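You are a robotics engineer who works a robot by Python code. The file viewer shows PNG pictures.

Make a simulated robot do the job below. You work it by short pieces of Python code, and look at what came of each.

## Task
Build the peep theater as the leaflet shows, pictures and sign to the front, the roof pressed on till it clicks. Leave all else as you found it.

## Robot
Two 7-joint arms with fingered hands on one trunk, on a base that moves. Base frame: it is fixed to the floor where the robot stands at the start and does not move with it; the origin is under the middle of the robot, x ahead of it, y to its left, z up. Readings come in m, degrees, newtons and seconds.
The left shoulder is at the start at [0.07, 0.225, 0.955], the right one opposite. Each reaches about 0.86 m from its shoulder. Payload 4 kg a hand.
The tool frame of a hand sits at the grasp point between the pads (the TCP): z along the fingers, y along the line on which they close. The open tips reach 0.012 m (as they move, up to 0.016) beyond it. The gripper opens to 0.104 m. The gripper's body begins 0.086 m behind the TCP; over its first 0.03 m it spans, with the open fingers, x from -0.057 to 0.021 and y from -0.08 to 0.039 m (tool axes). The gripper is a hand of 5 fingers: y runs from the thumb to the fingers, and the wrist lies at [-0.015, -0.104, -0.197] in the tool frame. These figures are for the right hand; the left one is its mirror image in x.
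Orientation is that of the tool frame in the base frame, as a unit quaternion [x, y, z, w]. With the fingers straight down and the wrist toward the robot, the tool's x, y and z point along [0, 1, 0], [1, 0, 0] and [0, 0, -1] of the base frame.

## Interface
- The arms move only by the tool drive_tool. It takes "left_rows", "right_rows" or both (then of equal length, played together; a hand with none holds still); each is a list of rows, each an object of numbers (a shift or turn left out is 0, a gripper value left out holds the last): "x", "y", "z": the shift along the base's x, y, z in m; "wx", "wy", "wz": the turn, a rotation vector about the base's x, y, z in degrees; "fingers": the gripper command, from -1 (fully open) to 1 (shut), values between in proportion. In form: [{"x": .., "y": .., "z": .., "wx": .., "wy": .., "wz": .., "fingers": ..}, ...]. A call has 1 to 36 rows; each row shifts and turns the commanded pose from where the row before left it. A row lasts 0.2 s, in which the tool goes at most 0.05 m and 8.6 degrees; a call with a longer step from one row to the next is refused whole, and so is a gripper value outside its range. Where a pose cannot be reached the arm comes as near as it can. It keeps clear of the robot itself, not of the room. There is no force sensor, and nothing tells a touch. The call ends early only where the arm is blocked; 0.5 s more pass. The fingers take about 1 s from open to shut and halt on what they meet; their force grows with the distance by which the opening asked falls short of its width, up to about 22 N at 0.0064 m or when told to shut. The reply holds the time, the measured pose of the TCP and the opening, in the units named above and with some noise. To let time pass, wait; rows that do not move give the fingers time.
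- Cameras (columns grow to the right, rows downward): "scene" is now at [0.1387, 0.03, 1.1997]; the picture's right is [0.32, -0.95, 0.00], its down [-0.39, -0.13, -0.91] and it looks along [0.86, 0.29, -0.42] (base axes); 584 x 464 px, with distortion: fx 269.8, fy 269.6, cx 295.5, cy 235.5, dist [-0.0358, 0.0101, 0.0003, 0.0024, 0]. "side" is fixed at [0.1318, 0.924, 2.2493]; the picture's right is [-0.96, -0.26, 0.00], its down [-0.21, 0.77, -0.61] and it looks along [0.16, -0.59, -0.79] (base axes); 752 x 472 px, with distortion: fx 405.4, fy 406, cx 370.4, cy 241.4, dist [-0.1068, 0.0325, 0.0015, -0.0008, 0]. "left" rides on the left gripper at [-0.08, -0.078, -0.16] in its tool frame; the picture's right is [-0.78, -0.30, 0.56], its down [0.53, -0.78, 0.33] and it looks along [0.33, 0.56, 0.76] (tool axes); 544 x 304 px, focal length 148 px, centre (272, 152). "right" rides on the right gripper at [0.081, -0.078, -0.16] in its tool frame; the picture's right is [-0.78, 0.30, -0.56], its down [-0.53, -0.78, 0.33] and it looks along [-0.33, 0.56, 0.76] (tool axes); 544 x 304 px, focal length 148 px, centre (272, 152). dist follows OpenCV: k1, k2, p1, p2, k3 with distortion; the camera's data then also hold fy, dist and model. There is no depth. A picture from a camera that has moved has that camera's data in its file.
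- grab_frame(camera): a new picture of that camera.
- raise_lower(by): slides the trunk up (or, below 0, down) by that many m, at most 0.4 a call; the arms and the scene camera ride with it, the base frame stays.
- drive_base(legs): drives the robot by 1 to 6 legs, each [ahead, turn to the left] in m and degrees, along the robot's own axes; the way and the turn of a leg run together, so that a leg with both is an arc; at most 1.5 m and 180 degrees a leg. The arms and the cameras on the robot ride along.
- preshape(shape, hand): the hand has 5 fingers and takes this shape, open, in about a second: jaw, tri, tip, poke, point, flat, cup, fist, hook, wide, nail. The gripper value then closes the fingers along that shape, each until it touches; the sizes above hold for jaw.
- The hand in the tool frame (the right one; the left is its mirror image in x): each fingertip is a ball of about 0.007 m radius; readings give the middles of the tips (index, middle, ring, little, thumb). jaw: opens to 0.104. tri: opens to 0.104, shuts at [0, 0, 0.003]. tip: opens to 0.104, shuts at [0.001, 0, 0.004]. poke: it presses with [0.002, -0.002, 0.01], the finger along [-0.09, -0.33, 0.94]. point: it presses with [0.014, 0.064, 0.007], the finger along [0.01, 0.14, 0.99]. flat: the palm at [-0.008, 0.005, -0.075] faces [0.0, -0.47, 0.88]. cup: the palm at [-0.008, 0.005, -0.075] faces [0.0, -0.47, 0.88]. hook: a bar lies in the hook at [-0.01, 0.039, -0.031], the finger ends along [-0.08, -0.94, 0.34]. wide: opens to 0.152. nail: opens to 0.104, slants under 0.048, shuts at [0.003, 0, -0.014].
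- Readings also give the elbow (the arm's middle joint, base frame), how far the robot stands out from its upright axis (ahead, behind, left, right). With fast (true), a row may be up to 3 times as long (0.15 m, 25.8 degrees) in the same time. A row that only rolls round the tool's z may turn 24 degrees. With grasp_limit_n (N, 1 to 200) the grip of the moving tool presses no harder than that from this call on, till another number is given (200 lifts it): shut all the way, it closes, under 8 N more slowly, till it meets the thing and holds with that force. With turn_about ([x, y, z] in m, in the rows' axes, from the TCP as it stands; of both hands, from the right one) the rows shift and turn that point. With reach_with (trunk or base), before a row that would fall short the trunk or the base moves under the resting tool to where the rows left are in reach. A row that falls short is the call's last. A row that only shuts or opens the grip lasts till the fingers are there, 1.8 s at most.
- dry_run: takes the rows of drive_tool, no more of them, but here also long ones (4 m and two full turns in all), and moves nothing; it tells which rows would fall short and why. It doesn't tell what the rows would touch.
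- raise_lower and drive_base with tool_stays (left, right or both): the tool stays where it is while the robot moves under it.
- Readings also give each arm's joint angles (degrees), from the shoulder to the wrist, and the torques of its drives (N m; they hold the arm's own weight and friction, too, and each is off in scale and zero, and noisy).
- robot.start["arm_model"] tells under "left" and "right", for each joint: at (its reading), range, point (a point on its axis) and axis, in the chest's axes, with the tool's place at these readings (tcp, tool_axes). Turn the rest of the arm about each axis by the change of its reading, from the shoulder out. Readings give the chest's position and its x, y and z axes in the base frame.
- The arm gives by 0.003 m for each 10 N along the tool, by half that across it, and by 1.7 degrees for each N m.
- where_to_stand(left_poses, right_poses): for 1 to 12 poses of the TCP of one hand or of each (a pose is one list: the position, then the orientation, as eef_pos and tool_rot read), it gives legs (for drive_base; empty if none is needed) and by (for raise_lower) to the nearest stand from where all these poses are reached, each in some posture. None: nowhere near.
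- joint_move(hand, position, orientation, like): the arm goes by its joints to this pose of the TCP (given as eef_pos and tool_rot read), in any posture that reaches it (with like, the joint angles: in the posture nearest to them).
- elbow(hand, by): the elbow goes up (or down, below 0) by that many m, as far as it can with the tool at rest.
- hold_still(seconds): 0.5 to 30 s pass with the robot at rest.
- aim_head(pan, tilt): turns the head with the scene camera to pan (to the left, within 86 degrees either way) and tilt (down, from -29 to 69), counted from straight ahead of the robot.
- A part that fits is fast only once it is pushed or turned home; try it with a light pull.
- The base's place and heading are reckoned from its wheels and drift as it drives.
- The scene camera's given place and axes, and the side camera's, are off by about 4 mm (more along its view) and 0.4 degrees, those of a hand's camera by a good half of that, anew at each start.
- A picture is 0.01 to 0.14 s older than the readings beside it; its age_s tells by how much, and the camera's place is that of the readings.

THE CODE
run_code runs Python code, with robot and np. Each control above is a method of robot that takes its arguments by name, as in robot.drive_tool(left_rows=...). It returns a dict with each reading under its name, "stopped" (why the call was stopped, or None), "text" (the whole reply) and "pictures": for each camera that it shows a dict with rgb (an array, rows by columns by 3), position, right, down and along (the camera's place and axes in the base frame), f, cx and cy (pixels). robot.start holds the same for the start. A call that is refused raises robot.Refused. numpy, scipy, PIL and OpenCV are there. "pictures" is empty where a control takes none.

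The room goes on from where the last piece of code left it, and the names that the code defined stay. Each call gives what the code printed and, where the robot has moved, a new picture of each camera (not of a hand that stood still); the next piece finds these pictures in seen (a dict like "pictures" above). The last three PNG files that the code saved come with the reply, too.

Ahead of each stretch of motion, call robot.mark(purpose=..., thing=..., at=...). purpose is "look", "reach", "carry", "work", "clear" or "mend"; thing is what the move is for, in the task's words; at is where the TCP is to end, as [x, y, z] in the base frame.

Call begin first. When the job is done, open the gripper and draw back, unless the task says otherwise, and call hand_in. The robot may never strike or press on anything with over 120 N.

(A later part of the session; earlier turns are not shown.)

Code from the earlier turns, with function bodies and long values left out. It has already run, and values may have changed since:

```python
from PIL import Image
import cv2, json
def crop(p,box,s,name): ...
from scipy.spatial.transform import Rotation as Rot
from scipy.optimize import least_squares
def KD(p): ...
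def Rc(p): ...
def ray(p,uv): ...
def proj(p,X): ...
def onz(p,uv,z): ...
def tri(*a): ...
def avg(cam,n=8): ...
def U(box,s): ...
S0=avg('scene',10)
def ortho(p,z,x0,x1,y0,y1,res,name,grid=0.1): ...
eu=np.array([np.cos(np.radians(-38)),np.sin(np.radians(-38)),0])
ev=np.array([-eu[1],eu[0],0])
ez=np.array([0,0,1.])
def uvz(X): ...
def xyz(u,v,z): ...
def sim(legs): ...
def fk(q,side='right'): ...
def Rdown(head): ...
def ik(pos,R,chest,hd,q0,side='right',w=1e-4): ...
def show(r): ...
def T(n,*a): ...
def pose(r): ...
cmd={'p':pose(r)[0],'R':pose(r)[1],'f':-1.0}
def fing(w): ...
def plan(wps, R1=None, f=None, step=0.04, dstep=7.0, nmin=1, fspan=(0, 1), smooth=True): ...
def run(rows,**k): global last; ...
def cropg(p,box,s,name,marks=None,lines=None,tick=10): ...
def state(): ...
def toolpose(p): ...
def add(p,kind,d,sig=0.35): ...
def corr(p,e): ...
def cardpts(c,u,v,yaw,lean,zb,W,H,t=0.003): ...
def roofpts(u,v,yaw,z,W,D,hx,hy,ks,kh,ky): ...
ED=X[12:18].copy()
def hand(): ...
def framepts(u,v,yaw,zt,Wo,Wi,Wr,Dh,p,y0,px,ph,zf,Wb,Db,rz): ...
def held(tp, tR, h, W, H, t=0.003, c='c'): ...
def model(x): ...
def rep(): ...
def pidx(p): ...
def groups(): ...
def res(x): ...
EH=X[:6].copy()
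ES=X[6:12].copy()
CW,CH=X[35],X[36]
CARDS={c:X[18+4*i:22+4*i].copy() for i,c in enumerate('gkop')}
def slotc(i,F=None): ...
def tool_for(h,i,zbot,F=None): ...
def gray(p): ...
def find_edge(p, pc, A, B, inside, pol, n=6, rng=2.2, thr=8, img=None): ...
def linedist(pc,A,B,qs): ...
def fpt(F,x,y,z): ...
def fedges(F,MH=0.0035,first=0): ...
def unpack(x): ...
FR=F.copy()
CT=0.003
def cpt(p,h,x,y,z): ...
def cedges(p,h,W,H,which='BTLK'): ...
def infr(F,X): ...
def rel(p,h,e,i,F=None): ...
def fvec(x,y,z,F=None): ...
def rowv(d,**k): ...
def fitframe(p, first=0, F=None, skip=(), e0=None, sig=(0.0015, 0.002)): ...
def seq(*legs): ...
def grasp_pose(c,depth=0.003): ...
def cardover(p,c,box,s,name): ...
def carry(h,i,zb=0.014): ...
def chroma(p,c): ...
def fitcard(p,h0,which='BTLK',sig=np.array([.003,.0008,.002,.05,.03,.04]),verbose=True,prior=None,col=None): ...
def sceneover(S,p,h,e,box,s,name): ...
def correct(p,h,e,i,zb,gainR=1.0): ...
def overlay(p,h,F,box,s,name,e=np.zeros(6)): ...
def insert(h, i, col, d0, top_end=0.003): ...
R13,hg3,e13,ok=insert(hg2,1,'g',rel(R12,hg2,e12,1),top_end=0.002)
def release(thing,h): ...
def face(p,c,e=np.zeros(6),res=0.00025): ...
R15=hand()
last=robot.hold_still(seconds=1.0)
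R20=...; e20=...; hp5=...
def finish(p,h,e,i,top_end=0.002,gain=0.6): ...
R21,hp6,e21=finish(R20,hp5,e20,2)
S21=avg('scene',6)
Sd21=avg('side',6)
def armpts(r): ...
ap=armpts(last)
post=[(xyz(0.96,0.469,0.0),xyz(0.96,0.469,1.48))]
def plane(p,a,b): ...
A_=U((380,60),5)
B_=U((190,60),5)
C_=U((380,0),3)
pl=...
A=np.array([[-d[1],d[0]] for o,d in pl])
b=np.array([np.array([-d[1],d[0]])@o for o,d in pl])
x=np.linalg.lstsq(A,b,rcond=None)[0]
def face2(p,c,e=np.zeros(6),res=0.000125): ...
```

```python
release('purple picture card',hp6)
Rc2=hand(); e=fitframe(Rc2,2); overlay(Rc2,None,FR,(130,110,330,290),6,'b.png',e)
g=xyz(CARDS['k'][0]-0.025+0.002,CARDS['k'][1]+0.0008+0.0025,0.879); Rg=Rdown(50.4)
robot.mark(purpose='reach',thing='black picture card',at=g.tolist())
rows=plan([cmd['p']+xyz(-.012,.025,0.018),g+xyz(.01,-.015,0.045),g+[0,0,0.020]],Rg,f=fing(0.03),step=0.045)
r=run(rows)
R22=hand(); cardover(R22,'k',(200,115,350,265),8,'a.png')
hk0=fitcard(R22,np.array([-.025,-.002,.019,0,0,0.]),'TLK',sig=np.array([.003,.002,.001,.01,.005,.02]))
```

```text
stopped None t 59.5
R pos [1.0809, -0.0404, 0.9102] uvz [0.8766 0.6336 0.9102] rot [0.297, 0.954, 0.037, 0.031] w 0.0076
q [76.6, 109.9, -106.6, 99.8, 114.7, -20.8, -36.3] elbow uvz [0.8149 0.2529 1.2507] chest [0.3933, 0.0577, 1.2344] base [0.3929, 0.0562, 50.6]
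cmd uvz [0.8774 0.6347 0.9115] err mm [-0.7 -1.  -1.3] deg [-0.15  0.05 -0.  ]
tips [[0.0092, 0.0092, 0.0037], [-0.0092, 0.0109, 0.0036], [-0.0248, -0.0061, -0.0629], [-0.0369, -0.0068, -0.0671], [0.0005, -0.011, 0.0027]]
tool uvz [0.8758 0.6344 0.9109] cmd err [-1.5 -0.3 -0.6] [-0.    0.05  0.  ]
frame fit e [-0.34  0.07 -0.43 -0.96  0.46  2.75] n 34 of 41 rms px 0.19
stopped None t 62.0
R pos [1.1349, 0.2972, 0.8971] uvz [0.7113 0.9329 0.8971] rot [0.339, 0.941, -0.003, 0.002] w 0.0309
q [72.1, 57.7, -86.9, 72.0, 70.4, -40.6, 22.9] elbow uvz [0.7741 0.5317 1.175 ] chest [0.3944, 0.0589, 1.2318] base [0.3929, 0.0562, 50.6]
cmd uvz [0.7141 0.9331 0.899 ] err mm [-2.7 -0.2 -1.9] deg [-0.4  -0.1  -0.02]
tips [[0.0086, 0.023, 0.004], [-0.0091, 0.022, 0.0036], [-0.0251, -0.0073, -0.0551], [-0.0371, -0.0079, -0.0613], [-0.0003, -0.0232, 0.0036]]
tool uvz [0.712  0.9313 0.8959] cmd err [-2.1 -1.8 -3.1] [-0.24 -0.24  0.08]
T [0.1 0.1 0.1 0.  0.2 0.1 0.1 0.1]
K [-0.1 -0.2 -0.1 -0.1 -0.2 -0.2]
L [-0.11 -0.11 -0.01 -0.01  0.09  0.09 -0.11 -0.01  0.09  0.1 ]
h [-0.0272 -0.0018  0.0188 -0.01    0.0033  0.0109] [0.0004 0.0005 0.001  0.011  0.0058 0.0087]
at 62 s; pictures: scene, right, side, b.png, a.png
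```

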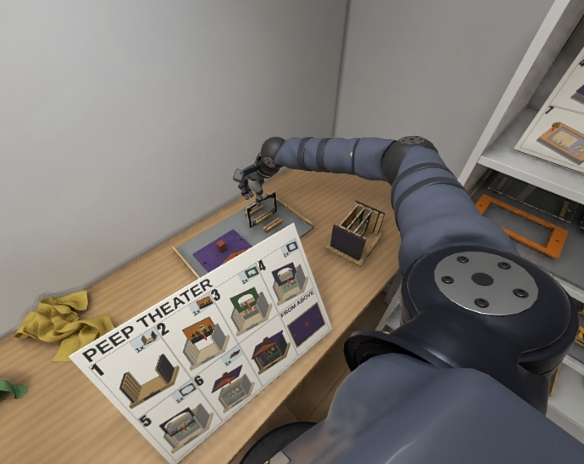

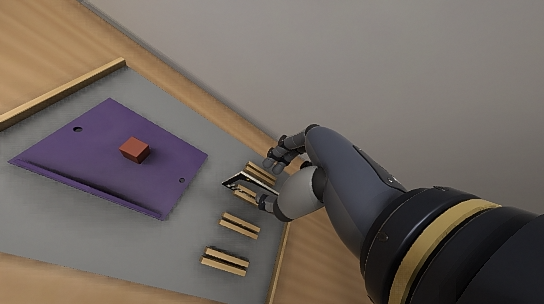

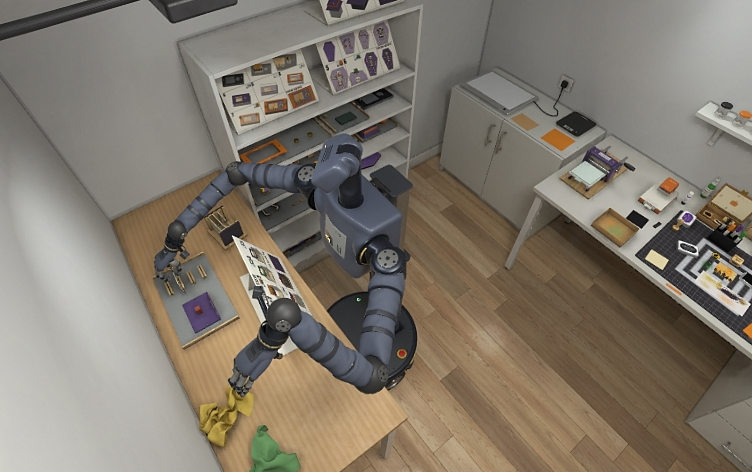

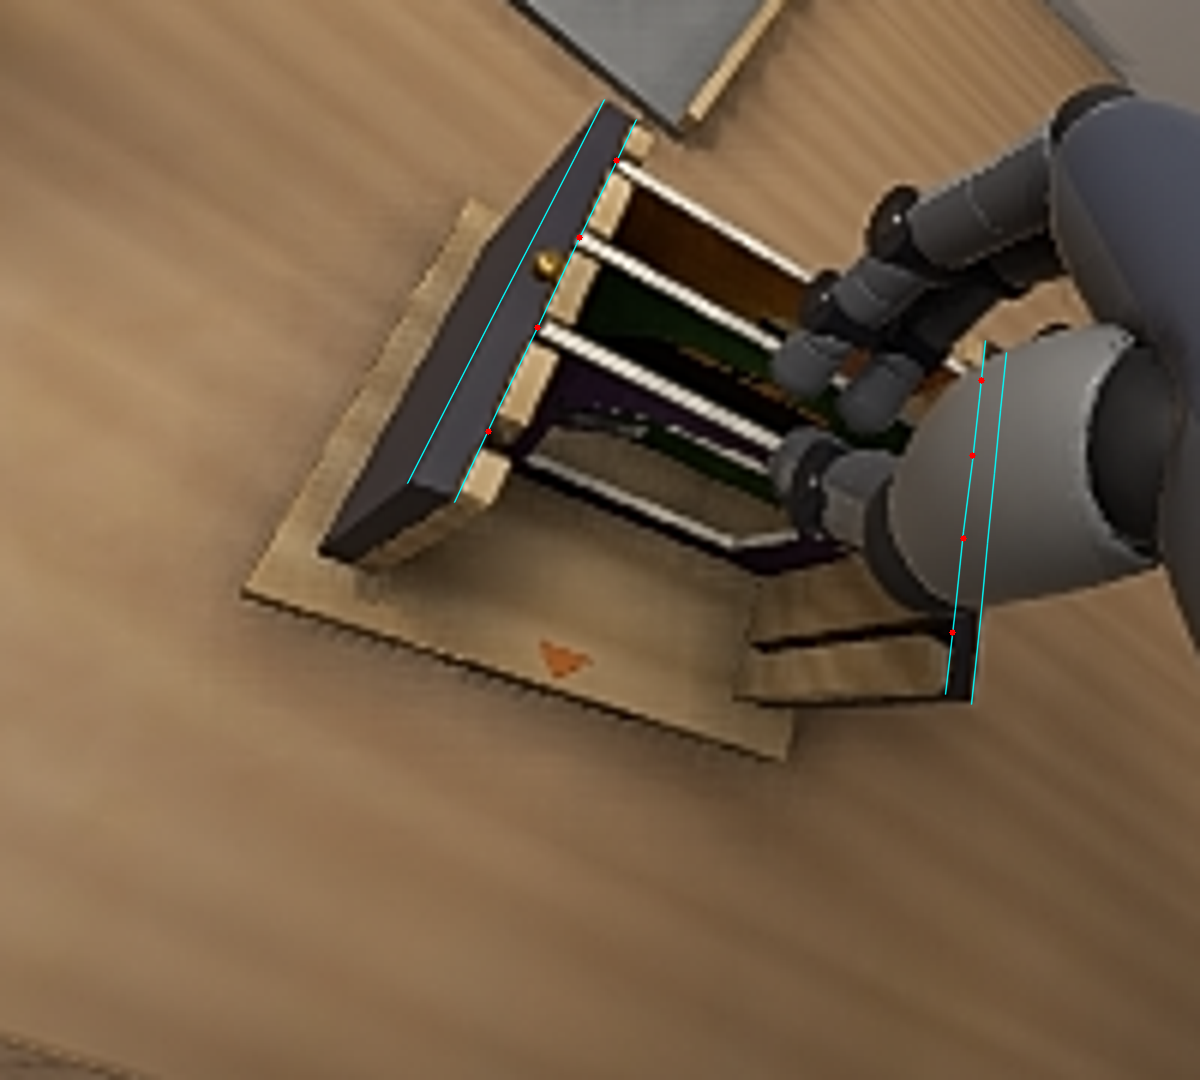

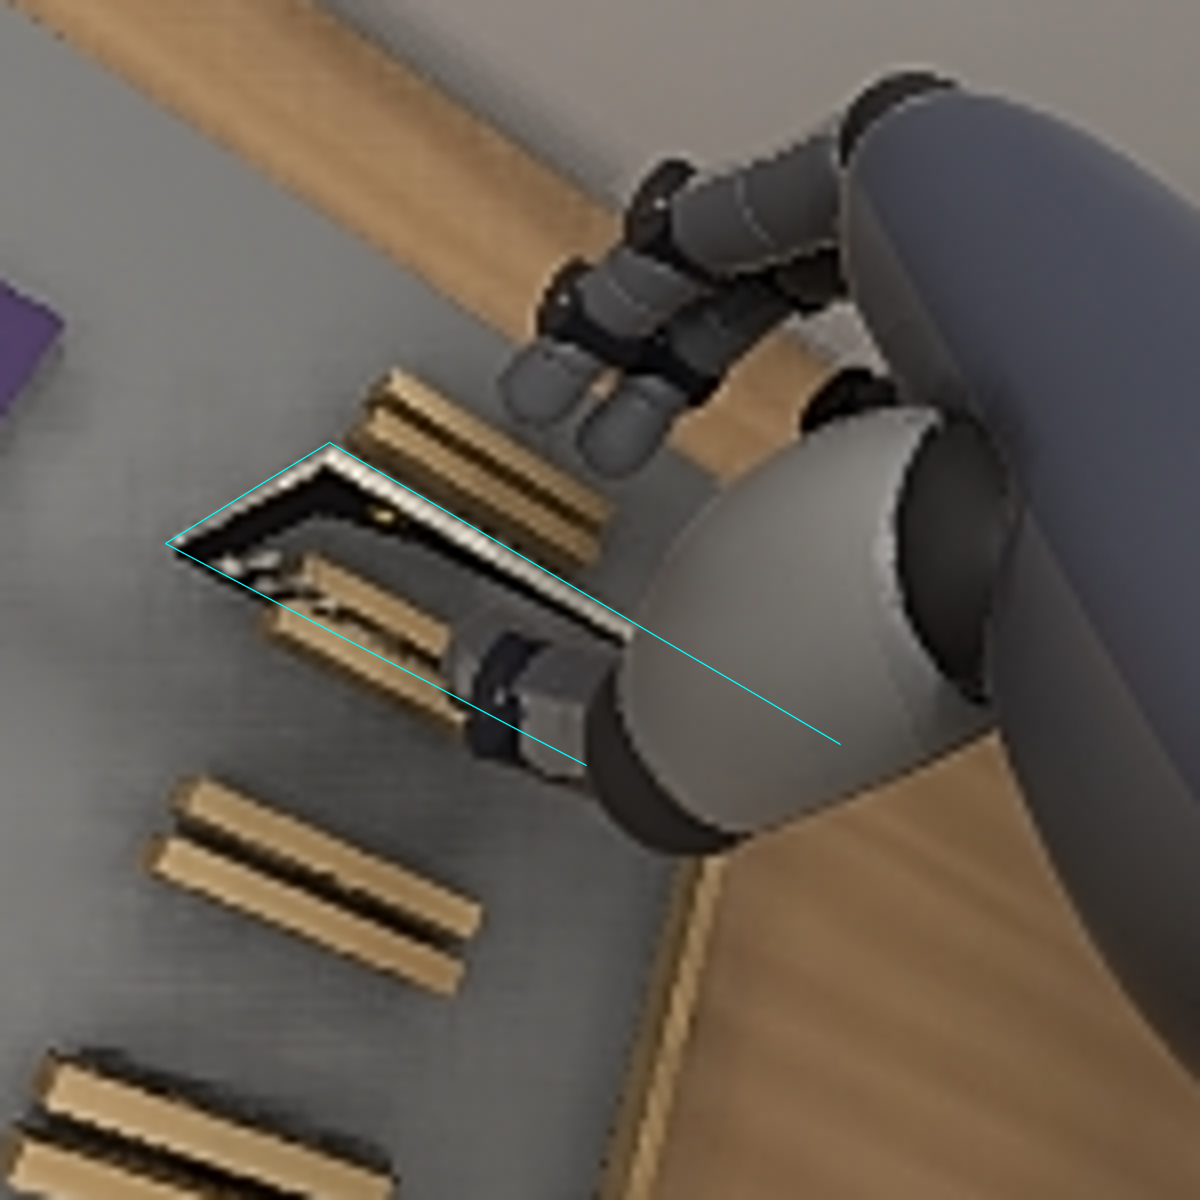

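```python
r=run(plan([cmd['p']+xyz(0.001,-0.0003,-0.0195)],f=fing(0.022),nmin=3)+[dict(fingers=1.0)])
R23=hand(); hk=fitcard(R23,np.array([-.026,-.0017,-.001,0,0,0.]),'TKL',sig=np.array([.003,.0005,.003,.02,.01,.03]))
cropg(R23,(210,125,320,235),10,'a.png')
```

```text
stopped None t 64.6
R pos [1.1353, 0.2973, 0.8778] uvz [0.7116 0.9332 0.8778] rot [0.339, 0.941, 0.0, 0.002] w 0.0
q [70.1, 56.7, -87.0, 70.3, 69.8, -38.4, 23.0] elbow uvz [0.769  0.5337 1.1662] chest [0.3944, 0.0588, 1.2318] base [0.3929, 0.0562, 50.6]
cmd uvz [0.7151 0.9328 0.8795] err mm [-3.5  0.4 -1.7] deg [-0.08 -0.22 -0.02]
tips [[0.0088, 0.0046, 0.0037], [-0.0087, 0.0051, 0.0029], [-0.0249, -0.0068, -0.0611], [-0.0357, -0.009, -0.0668], [0.0001, -0.009, 0.0034]]
tool uvz [0.7109 0.9339 0.8775] cmd err [-4.2  1.  -2. ] [-0.1  -0.13 -0.04]
T [ 0.02  0.13  0.03  0.13 -0.07]
K [-0.18 -0.07 -0.07  0.93 -0.17]
L [-0.1 -0.1 -0.   0.1  0.1  0.1  0.  -0.1  0.   0. ]
h [-0.0273 -0.0018  0.0007 -0.0107  0.0028 -0.0153] [0.0007 0.0005 0.0016 0.0143 0.009  0.0135]
at 65 s; pictures: scene, right, side, a.png
```

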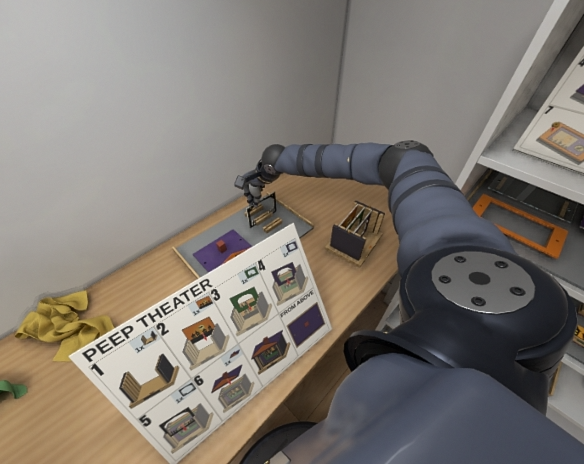

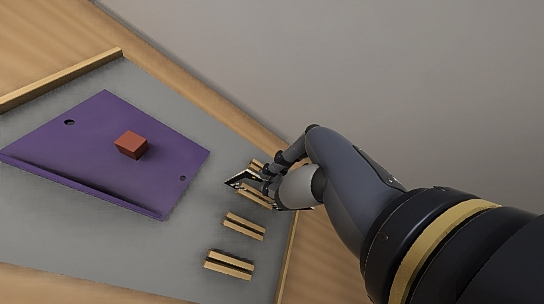

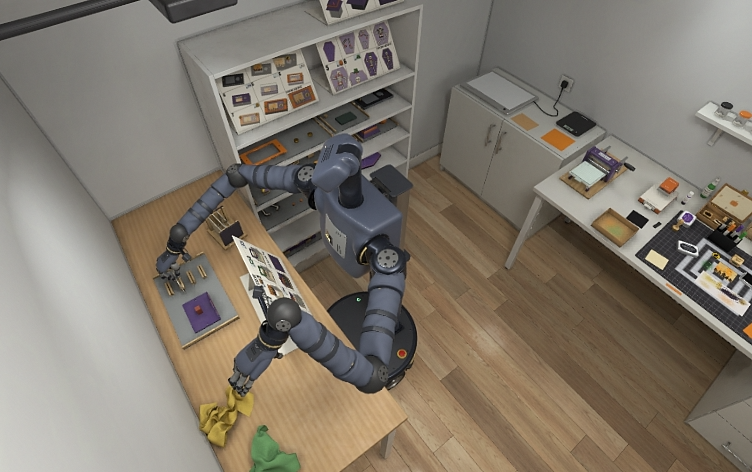

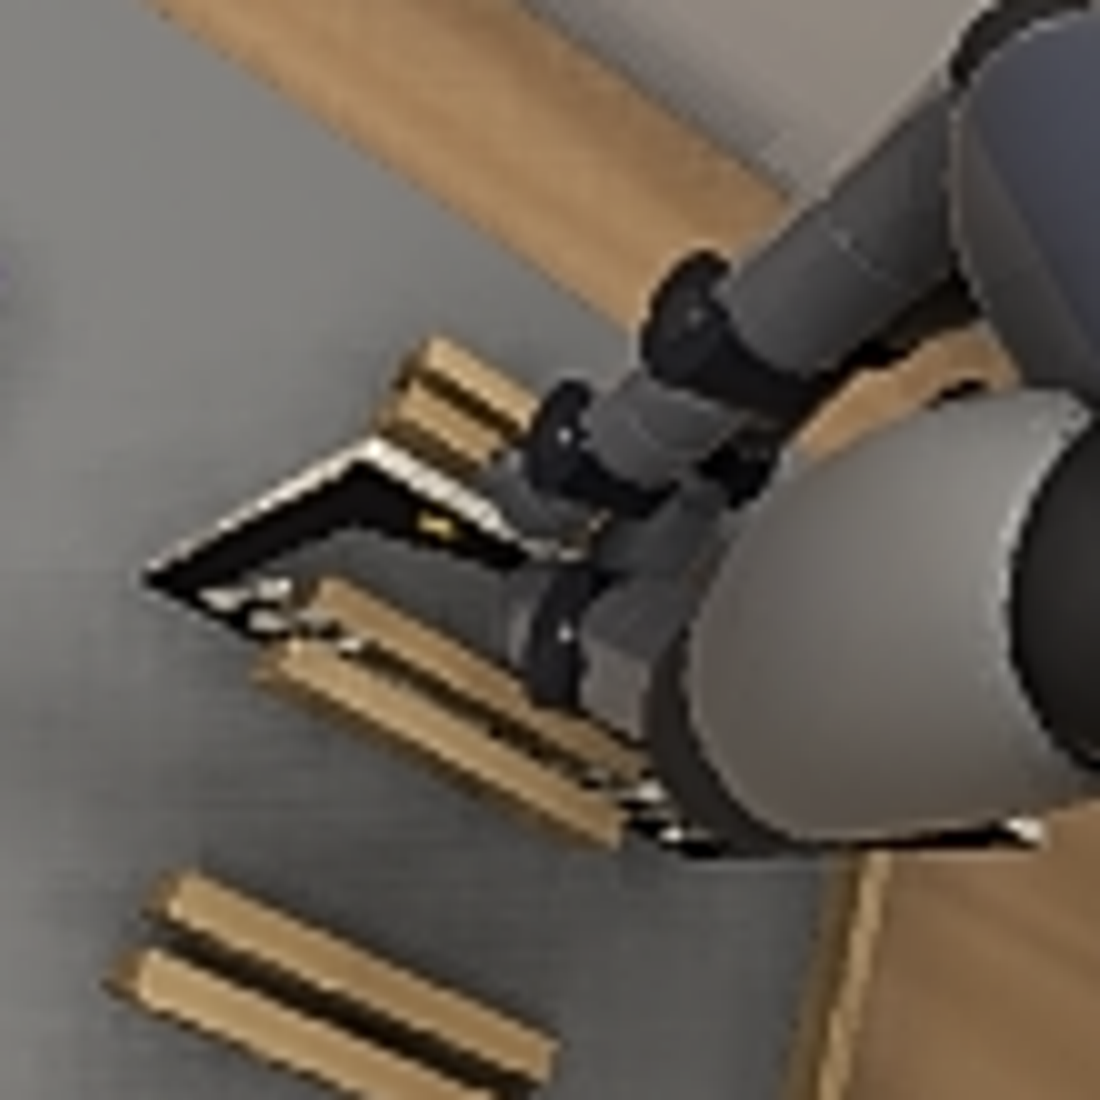

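```python
cedges0=cedges
def cedges(p,h,W,H,which='BTLK'):
    if abs(h[0])<0.015: return cedges0(p,h,W,H,which)
    f=lambda *a:cpt(p,h,*a); t=CT/2; c=f(0,-t,H/2); E=[]
    if 'B' in which: E.append(('B',f(W/2-.006,-t,H),f(-W/2+.008,-t,H),c,-1,14))
    if 'b' in which: E.append(('b',f(W/2-.003,-t,H),f(W/2-.02,-t,H),c,-1,4)); E.append(('b',f(-W/2+.003,-t,H),f(-W/2+.018,-t,H),c,-1,4))
    if 'T' in which: E.append(('T',f(W/2-.003,-t,0),f(.040,-t,0),c,-1,6))
    if 'K' in which: E.append(('K',f(W/2-.003,t,0),f(.046,t,0),c,1,4))
    if 'L' in which: E.append(('L',f(W/2,-t,.008),f(W/2,-t,H-.008),c,-1,10))
    if 'R' in which: E.append(('R',f(-W/2,-t,H-.006),f(-W/2,-t,0.004),c,-1,8))
    return E
for y in (-0.0021,):
    hk=fitcard(R23,np.array([-.027,y,0,0,0,0.]),'TKLbR',sig=np.array([.003,.0005,.003,.02,.01,.03]))
    print('at the pinch',hk[:3]+Rot.from_rotvec(hk[3:]).as_matrix()@[.027,0,0])
pts=held(R23['tp'],R23['tR'],hk,CW,CH)
cropg(corr(R23,EH),(210,145,325,225),11,'a.png',lines=[(pts[a],pts[b]) for a,b in [('cBL','cBR'),('cBL','cTLf'),('cTLf','cTRf'),('cBR','cTRf')]],marks=R23['tp']+R23['tips'][[0,1,4]]@R23['tR'].T)
```

```text
b [ 0.01 -0.09  0.11  0.21]
b [ 0.1 -0.1  0.2]
T [ 0.1  0.1  0.1 -0.1  0.1  0.1]
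K [-0.1 -0.1 -0.1 -0.1]
L [-0.11 -0.11 -0.01  0.1   0.1   0.1   0.   -0.1   0.01  0.11]
R [-0.01  0.09 -0.01  0.09 -0.11 -0.11 -0.01  0.29]
h [-0.027  -0.0025 -0.0001 -0.0022  0.0079 -0.0112] [0.0004 0.0004 0.0012 0.0027 0.0052 0.0032]
at the pinch [ 0.     -0.0028 -0.0003]
at 65 s; pictures: a.png
```

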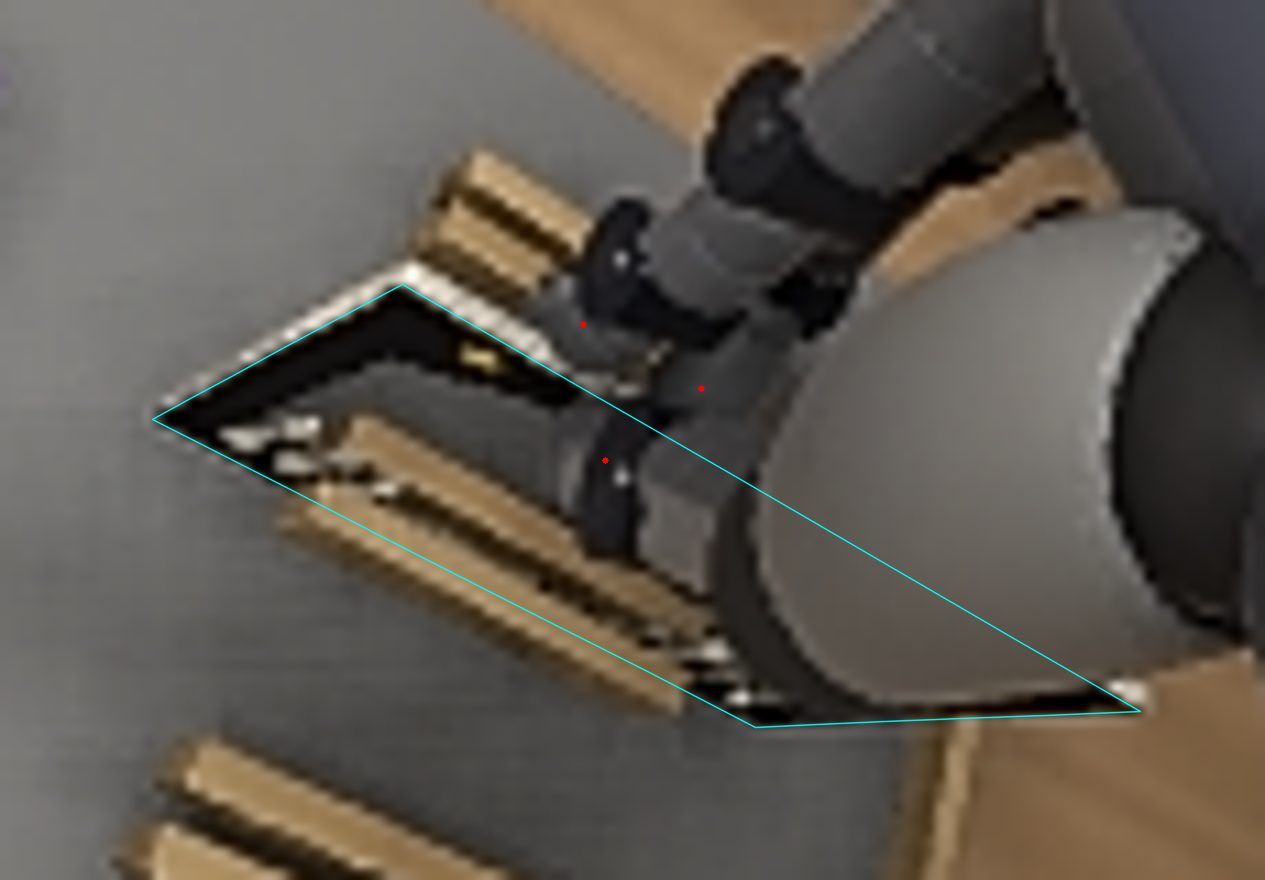

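```python
hguess=np.array([-.027,-.002,-.0001,0.06,0.01,-0.01])
robot.mark(purpose='carry',thing='black picture card',at=tool_for(hguess,3,FR[12])[0].tolist())
rows=carry(hguess,3,0.015); print(len(rows),robot.dry_run(right_rows=rows)['text'][:60])
r=run(rows[:2])
p=hand(); h_=fitcard(p,hk,'TKLbR',sig=np.array([.003,.0005,.003,.05,.03,.03]),verbose=False); print(h_)
if abs(h_[2]-hk[2])<0.0015 and abs(h_[4]-hk[4])<0.05:
    r=run(rows[2:])
    print('wrist',uvz(armpts(last)[5]))
    R24=hand(); S24=avg('scene',8); e24=fitframe(R24,3); hk2=fitcard(R24,hguess,'BTLKR'); rel(R24,hk2,e24,3)
    overlay(R24,hk2,FR,(172,120,322,250),9,'a.png',e24); sceneover(S24,R24,hk2,e24,(326,182,406,266),11,'b.png')
```

```text
18 every row is in reach
right fingertips at the last pose, as 
stopped None t 65.5
R pos [1.1372, 0.2961, 0.8937] uvz [0.7138 0.9335 0.8937] rot [0.339, 0.941, 0.0, 0.002] w 0.0
q [72.3, 57.4, -88.2, 71.2, 70.9, -39.4, 22.8] elbow uvz [0.7734 0.5315 1.174 ] chest [0.3935, 0.0578, 1.2335] base [0.3929, 0.0562, 50.6]
cmd uvz [0.7151 0.9328 0.8936] err mm [-1.3  0.7  0.1] deg [-0.08 -0.22 -0.02]
tips [[0.0089, 0.0024, 0.0044], [-0.0093, 0.0063, 0.003], [-0.0246, -0.0059, -0.0651], [-0.0372, -0.0058, -0.0698], [-0.0015, -0.0091, 0.0027]]
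tool uvz [0.7129 0.932  0.893 ] cmd err [-2.2 -0.8 -0.5] [-0.1  -0.28 -0.03]
[-0.0269 -0.0026 -0.0002 -0.0005  0.0042 -0.0146]
stopped None t 69.1
R pos [1.0474, -0.0441, 0.9865] uvz [0.8525 0.6101 0.9865] rot [0.264, 0.964, 0.027, 0.011] w 0.0
q [81.9, 118.6, -96.0, 107.5, 109.4, -39.4, -31.0] elbow uvz [0.7983 0.208  1.2531] chest [0.3934, 0.0571, 1.2344] base [0.3929, 0.0562, 50.6]
cmd uvz [0.8547 0.6106 0.99  ] err mm [-2.2 -0.5 -3.5] deg [-0.03  0.2   0.07]
tips [[0.0089, 0.0024, 0.0044], [-0.0097, 0.0069, 0.0035], [-0.0248, -0.004, -0.0649], [-0.0369, -0.0063, -0.071], [0.0002, -0.0079, 0.0034]]
wrist [0.8824 0.4961 1.1787]
tool uvz [0.8543 0.6108 0.9883] cmd err [-0.3  0.2 -1.7] [0.04 0.16 0.12]
frame fit e [-0.69 -1.52 -0.29  0.04  0.93  0.04] n 31 of 32 rms px 0.23
B [-0.19 -0.69 -0.19  0.2   0.5   0.6  -0.01]
T [ 0.88  0.48  0.18 -0.12 -0.53 -0.83]
K [ 0.68  0.28 -0.42 -0.52]
L [ 0.06 -0.06 -0.07 -0.08  0.   -0.01 -0.02  0.07  0.06  0.05]
R None
h [-0.0294 -0.003   0.0012  0.0518  0.0319 -0.0607] [0.0007 0.0009 0.0022 0.006  0.0077 0.0107]
bl [ 0.8 -2.1 14.5]  br [ 0.6  4.3 11.7]  tl [  2.9  -2.6 101.9]  tr [ 2.7  3.8 99.1]
at 69 s; pictures: scene, right, side, a.png, b.png
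```

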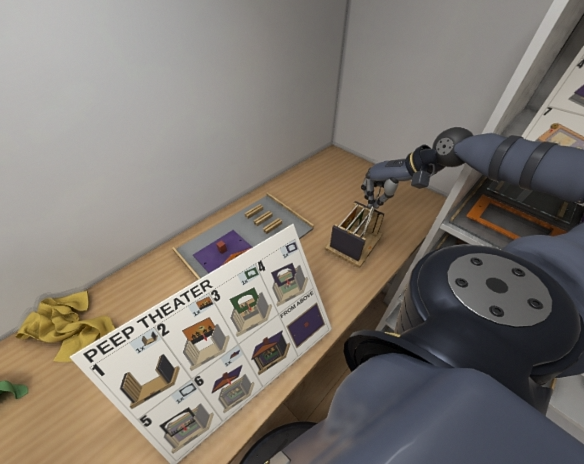

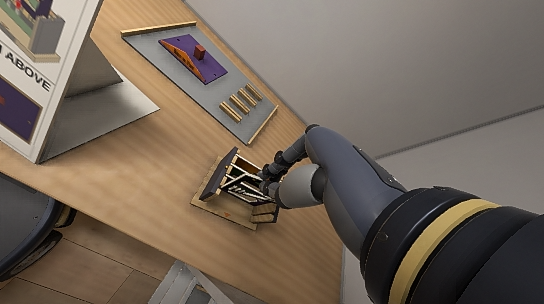

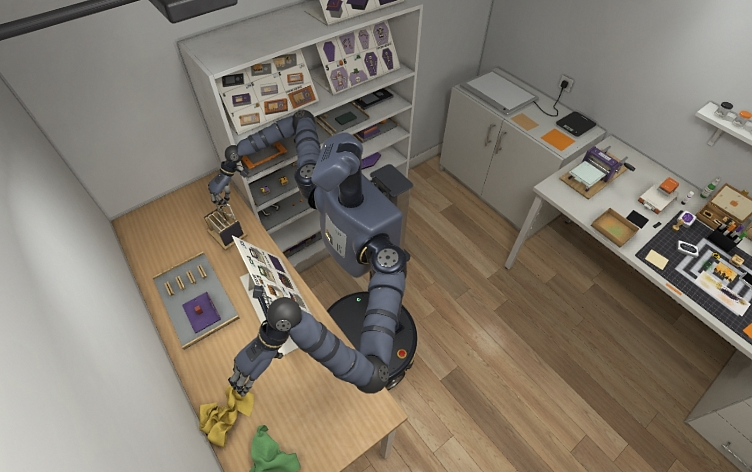

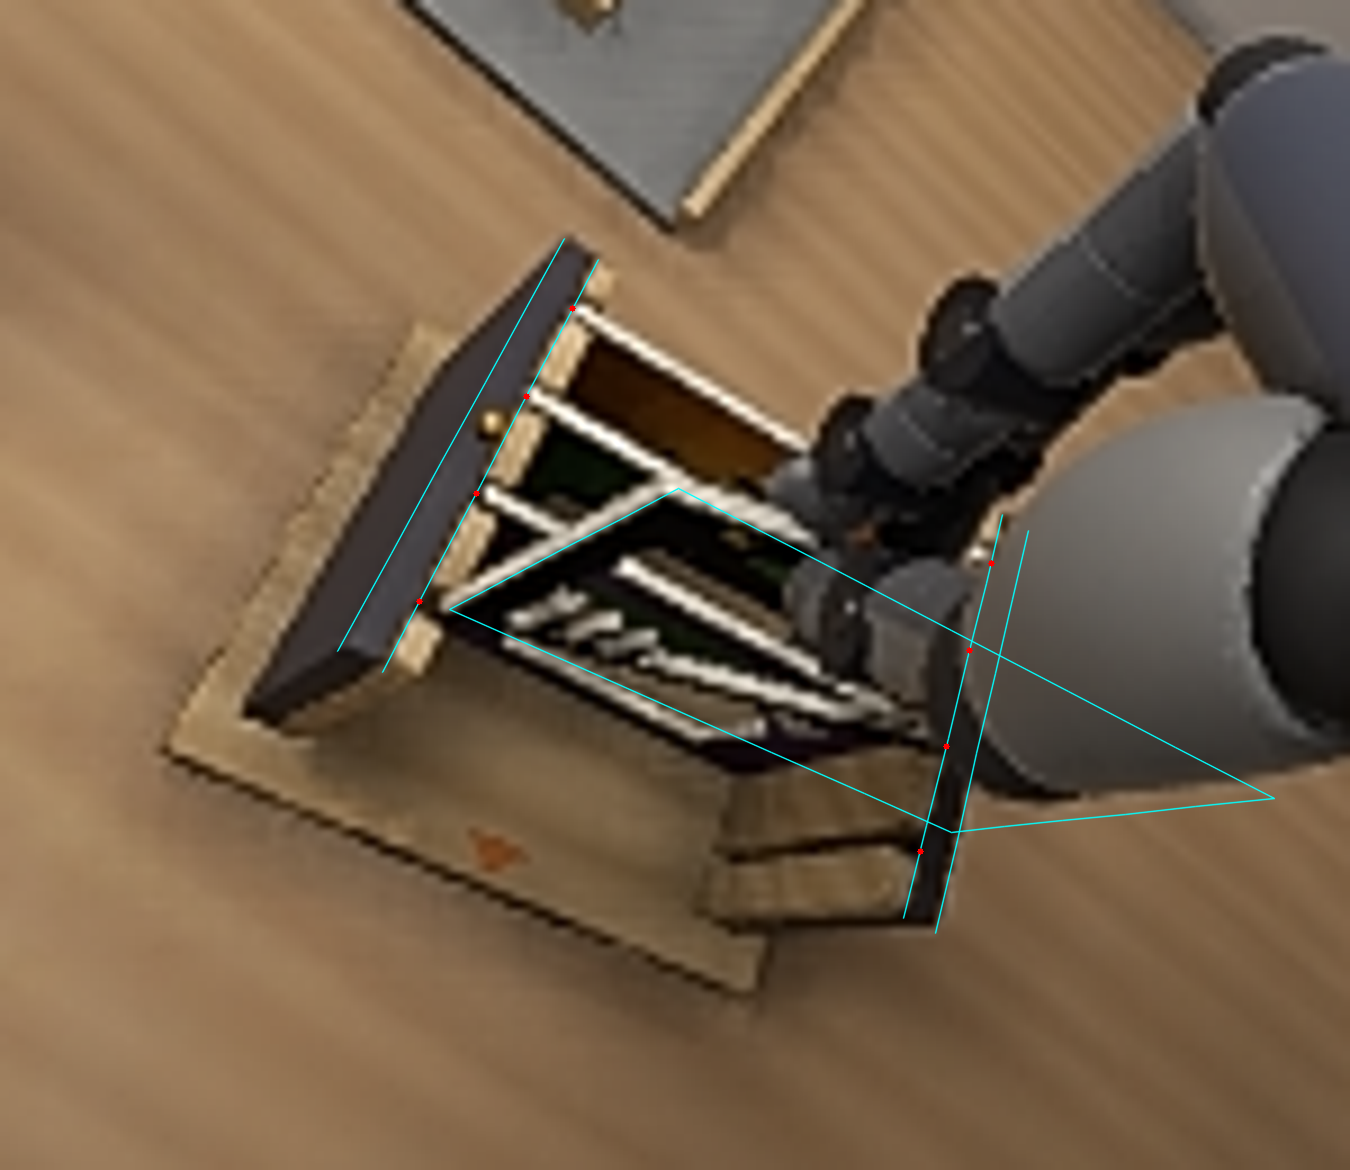

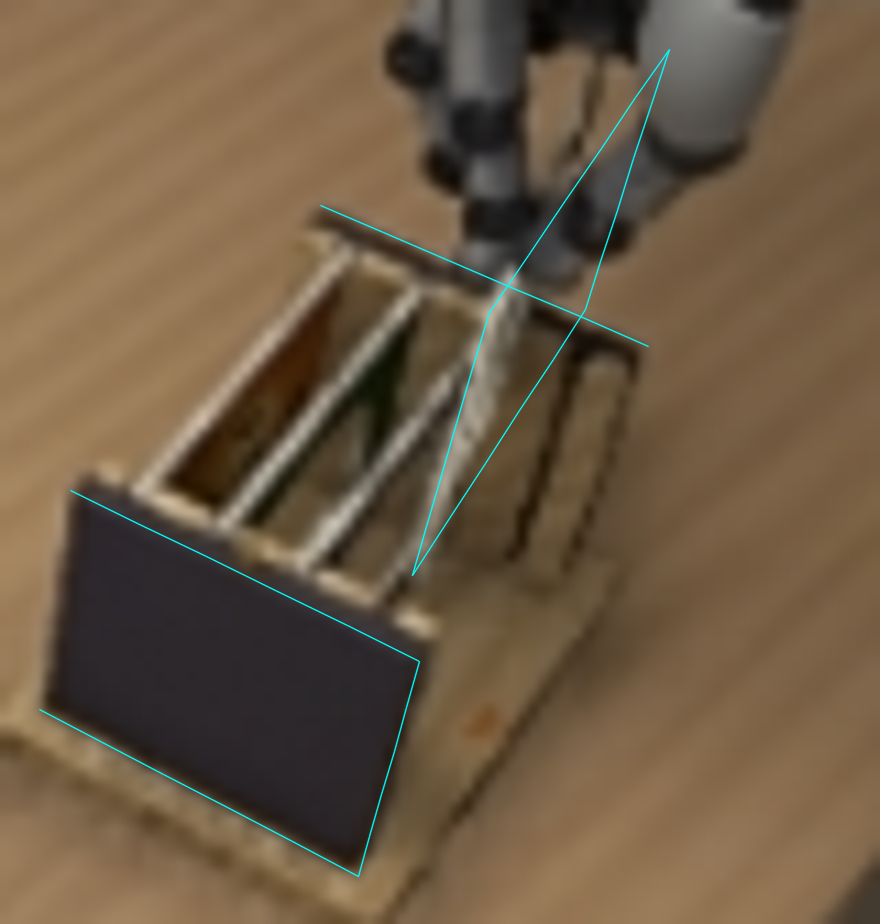

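```python
def h_from_pinch(rv,off=0.027,pin=(0,-0.002,0.0)):
    return np.r_[np.array(pin)-Rot.from_rotvec(rv).as_matrix()@[off,0,0],rv]
cropg(R24,(205,155,295,225),14,'b.png')
h0=h_from_pinch([0.05,0.02,-0.24]); print(h0)
overlay(R24,h0,FR,(205,155,295,225),14,'a.png',e24)
```

```text
[-0.0262  0.0044  0.0007  0.05    0.02   -0.24  ]
at 69 s; pictures: b.png, a.png
```

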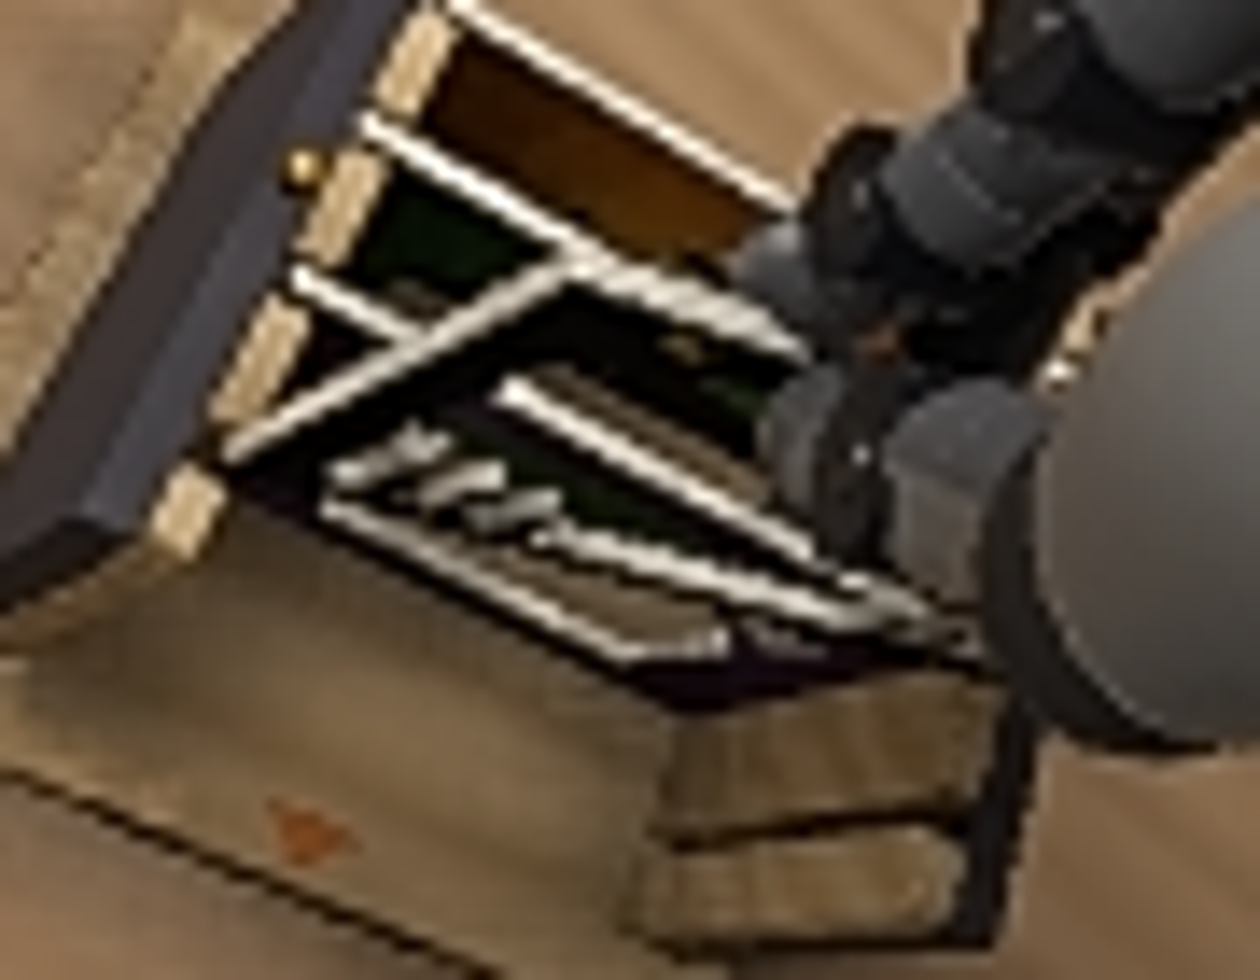

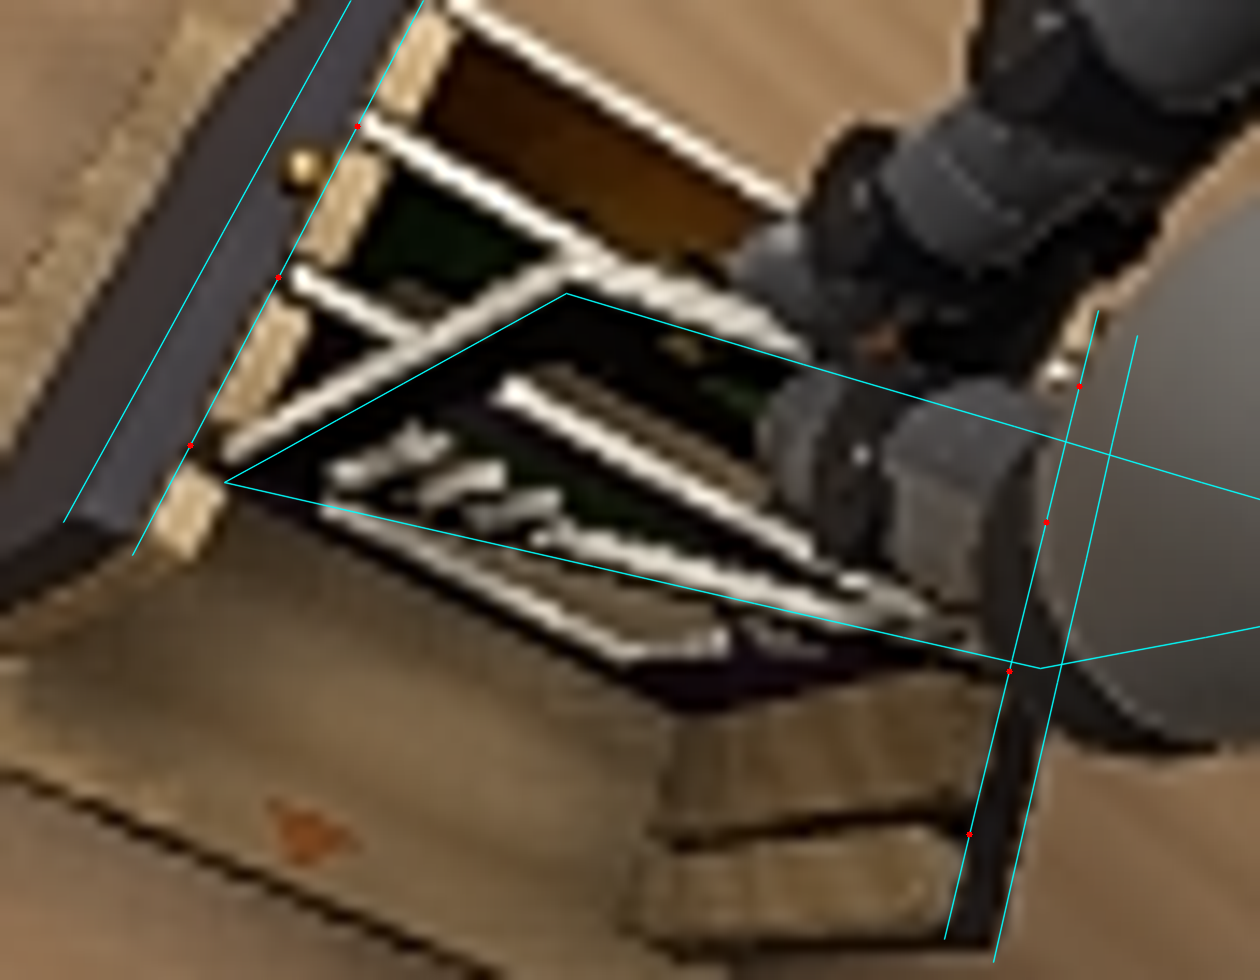

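```python
def kedges(p,h,segB):
    f=lambda *a:cpt(p,h,*a); t=CT/2; W,H=CW,CH; c=f(0,-t,H/2); E=[]
    for a,b,n in segB: E.append(('B',f(a,-t,H),f(b,-t,H),c,-1,n))
    E.append(('T',f(W/2-.003,-t,0),f(.036,-t,0),c,-1,7))
    E.append(('L',f(W/2,-t,.006),f(W/2,-t,H-.006),c,-1,10))
    return E
def fitk(p,h0,segB,extra=None,pin=(-0.002,0.0),verbose=True):
    h=h0.copy(); pc=corr(p,EH); ed=lambda h:kedges(p,h,segB)+(extra(p,h) if extra else [])
    for it in range(5):
        M=[find_edge(p,pc,A,B,I,pol,n,rng=2.0 if it<3 else 1.2) for nm,A,B,I,pol,n in ed(h)]
        def rs(h):
            o=[]
            for (nm,A,B,I,pol,n),qs in zip(ed(h),M):
                if qs: o+=list(linedist(pc,A,B,qs)/0.25)
            q=h[:3]+Rot.from_rotvec(h[3:]).as_matrix()@[.027,0,0]
            return np.r_[o,q[0]/0.001,(q[1]-pin[0])/0.0007,(q[2]-pin[1])/0.0008,(h[3:]-h0[3:])/[.05,.03,.05]]
        s=least_squares(rs,h,x_scale=0.01,loss='soft_l1'); h=s.x
    if verbose:
        for (nm,A,B,I,pol,n),qs in zip(ed(h),M): print(nm,linedist(pc,A,B,qs).round(2) if qs else None)
    print('h',h,np.sqrt(np.diag(np.linalg.inv(s.jac.T@s.jac))),'pinch',h[:3]+Rot.from_rotvec(h[3:]).as_matrix()@[.027,0,0])
    return h
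hk2=fitk(R24,h0,[(0.010,-0.008,5),(-0.044,-0.05,2)]); rel(R24,hk2,e24,3)
overlay(R24,hk2,FR,(205,155,295,225),12,'a.png',e24); sceneover(S24,R24,hk2,e24,(326,182,406,266),10,'b.png')
p,R=correct(R24,hk2,e24,3,0.009)
```

```text
B [ 0.02 -0.01 -0.04  0.03 -0.09]
B [0.01]
T [-0.09 -0.22  0.05 -0.08 -0.    0.07  0.35]
L [ 0.08 -0.02 -0.01 -0.11 -0.01 -0.01 -0.01 -0.01 -0.   -0.  ]
h [-0.0274  0.0032 -0.0006 -0.0116 -0.0161 -0.1879] [0.0004 0.0005 0.0008 0.0067 0.0085 0.0109] pinch [-0.0009 -0.0019 -0.0002]
bl [ 3.7  2.3 13.5]  br [ 1.7 23.5 17.6]  tl [  1.8  -3.9 100.6]  tr [ -0.2  17.2 104.7]  
shift mm [-0.7 -1.8 -5.5] turn [ -2.63   3.4  -10.3 ]
at 69 s; pictures: a.png, b.png
```

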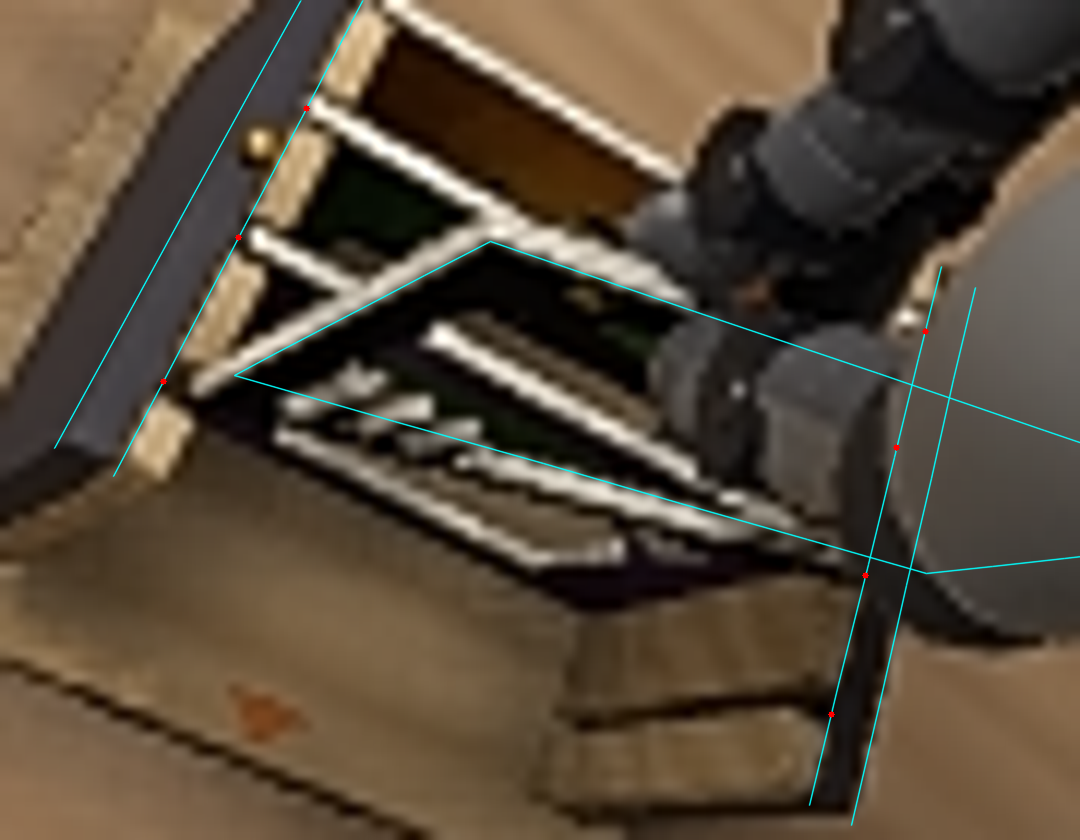

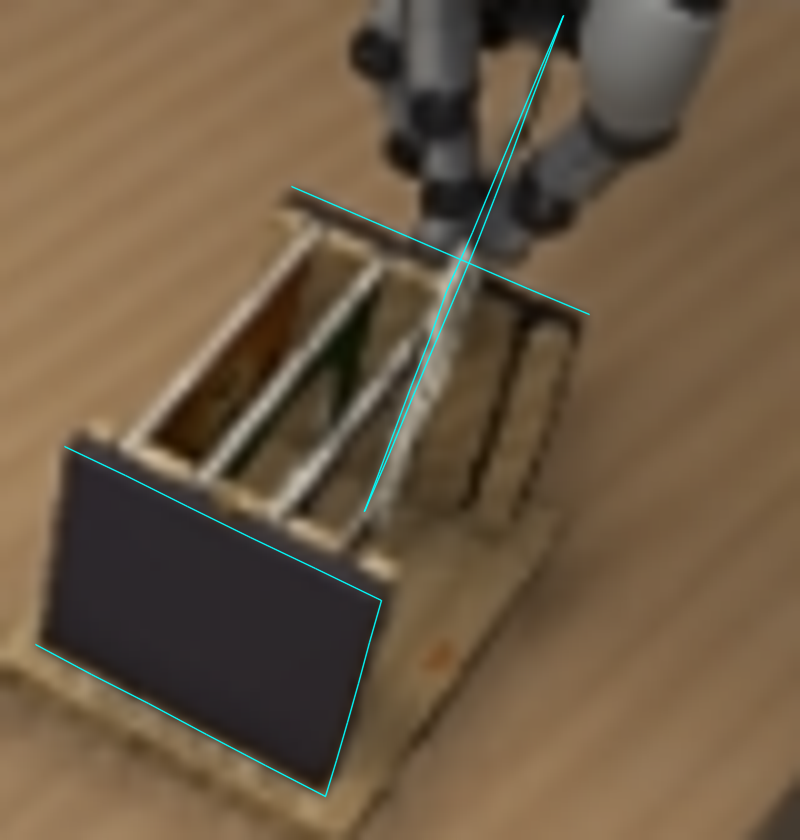

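```python
k14=U((205,155),14)
def fitk(p,h0,segB,pts=(),hb0=0.006,hbs=0.002,pin=(-0.002,-0.0001),verbose=True,useI=True,Tend=.036):
    x=np.r_[h0,hb0]; pc=corr(p,EH); t=CT/2; W,H=CW,CH
    def ed(x):
        f=lambda *a:cpt(p,x[:6],*a); c=f(0,-t,H/2); E=[]
        for a,b,n in segB: E.append(('B',f(a,-t,H),f(b,-t,H),c,-1,n))
        E.append(('T',f(W/2-.003,-t,0),f(Tend,-t,0),c,-1,7))
        E.append(('L',f(W/2,-t,.006),f(W/2,-t,H-.006),c,-1,10))
        if useI: E.append(('I',f(0.013,-t,H-x[6]),f(-0.02,-t,H-x[6]),c,1,8))
        return E
    for it in range(5):
        M=[find_edge(p,pc,A,B,I,pol,n,rng=1.6 if it<3 else 1.0) for nm,A,B,I,pol,n in ed(x)]
        def rs(x):
            o=[]; h=x[:6]
            for (nm,A,B,I,pol,n),qs in zip(ed(x),M):
                if qs: o+=list(linedist(pc,A,B,qs)/0.25)
            for loc,q,sg_ in pts: o+=list((proj(pc,cpt(p,h,*loc))[0]-q)/sg_)
            q=h[:3]+Rot.from_rotvec(h[3:]).as_matrix()@[.027,0,0]
            return np.r_[o,q[0]/0.001,(q[1]-pin[0])/0.0007,(q[2]-pin[1])/0.0008,(h[3:]-h0[3:])/[.05,.03,.05],(x[6]-hb0)/hbs]
        s=least_squares(rs,x,x_scale=0.01,loss='soft_l1'); x=s.x
    h=x[:6]
    if verbose:
        for (nm,A,B,I,pol,n),qs in zip(ed(x),M): print(nm,linedist(pc,A,B,qs).round(2) if qs else None)
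    print('h',x,np.sqrt(np.diag(np.linalg.inv(s.jac.T@s.jac))),'pinch',h[:3]+Rot.from_rotvec(h[3:]).as_matrix()@[.027,0,0])
    return h
hk2=fitk(R24,h_from_pinch([0.05,0.0,-0.2]),[(-0.044,-0.052,3)],pts=[((CW/2,0,CH),k14(222,457),0.3)]); rel(R24,hk2,e24,3)
overlay(R24,hk2,FR,(205,155,295,225),12,'a.png',e24); sceneover(S24,R24,hk2,e24,(326,182,406,266),10,'b.png')
p,R=correct(R24,hk2,e24,3,0.009)
```

```text
B [ 0.06 -0.04  0.05]
T [-0.01 -0.11  0.09 -0.11 -0.02 -0.02  0.28]
L [-0.03 -0.02 -0.02 -0.02 -0.02 -0.02  0.08  0.08  0.08 -0.12]
I [-0.05  0.05 -0.05 -0.06  0.04 -0.16  0.03  0.03]
h [-0.0267  0.003   0.001   0.0506  0.0343 -0.1953  0.0078] [0.0003 0.0004 0.0008 0.0042 0.0058 0.0046 0.0009] pinch [-0.0003 -0.0022 -0.    ]
bl [-0.8 -4.2 15. ]  br [-2.9 18.1 12.4]  tl [  1.2  -4.6 102.3]  tr [-0.9 17.7 99.7]  
shift mm [-0.  -1.5 -5.3] turn [ -1.01  -0.89 -10.79]
at 69 s; pictures: a.png, b.png
```

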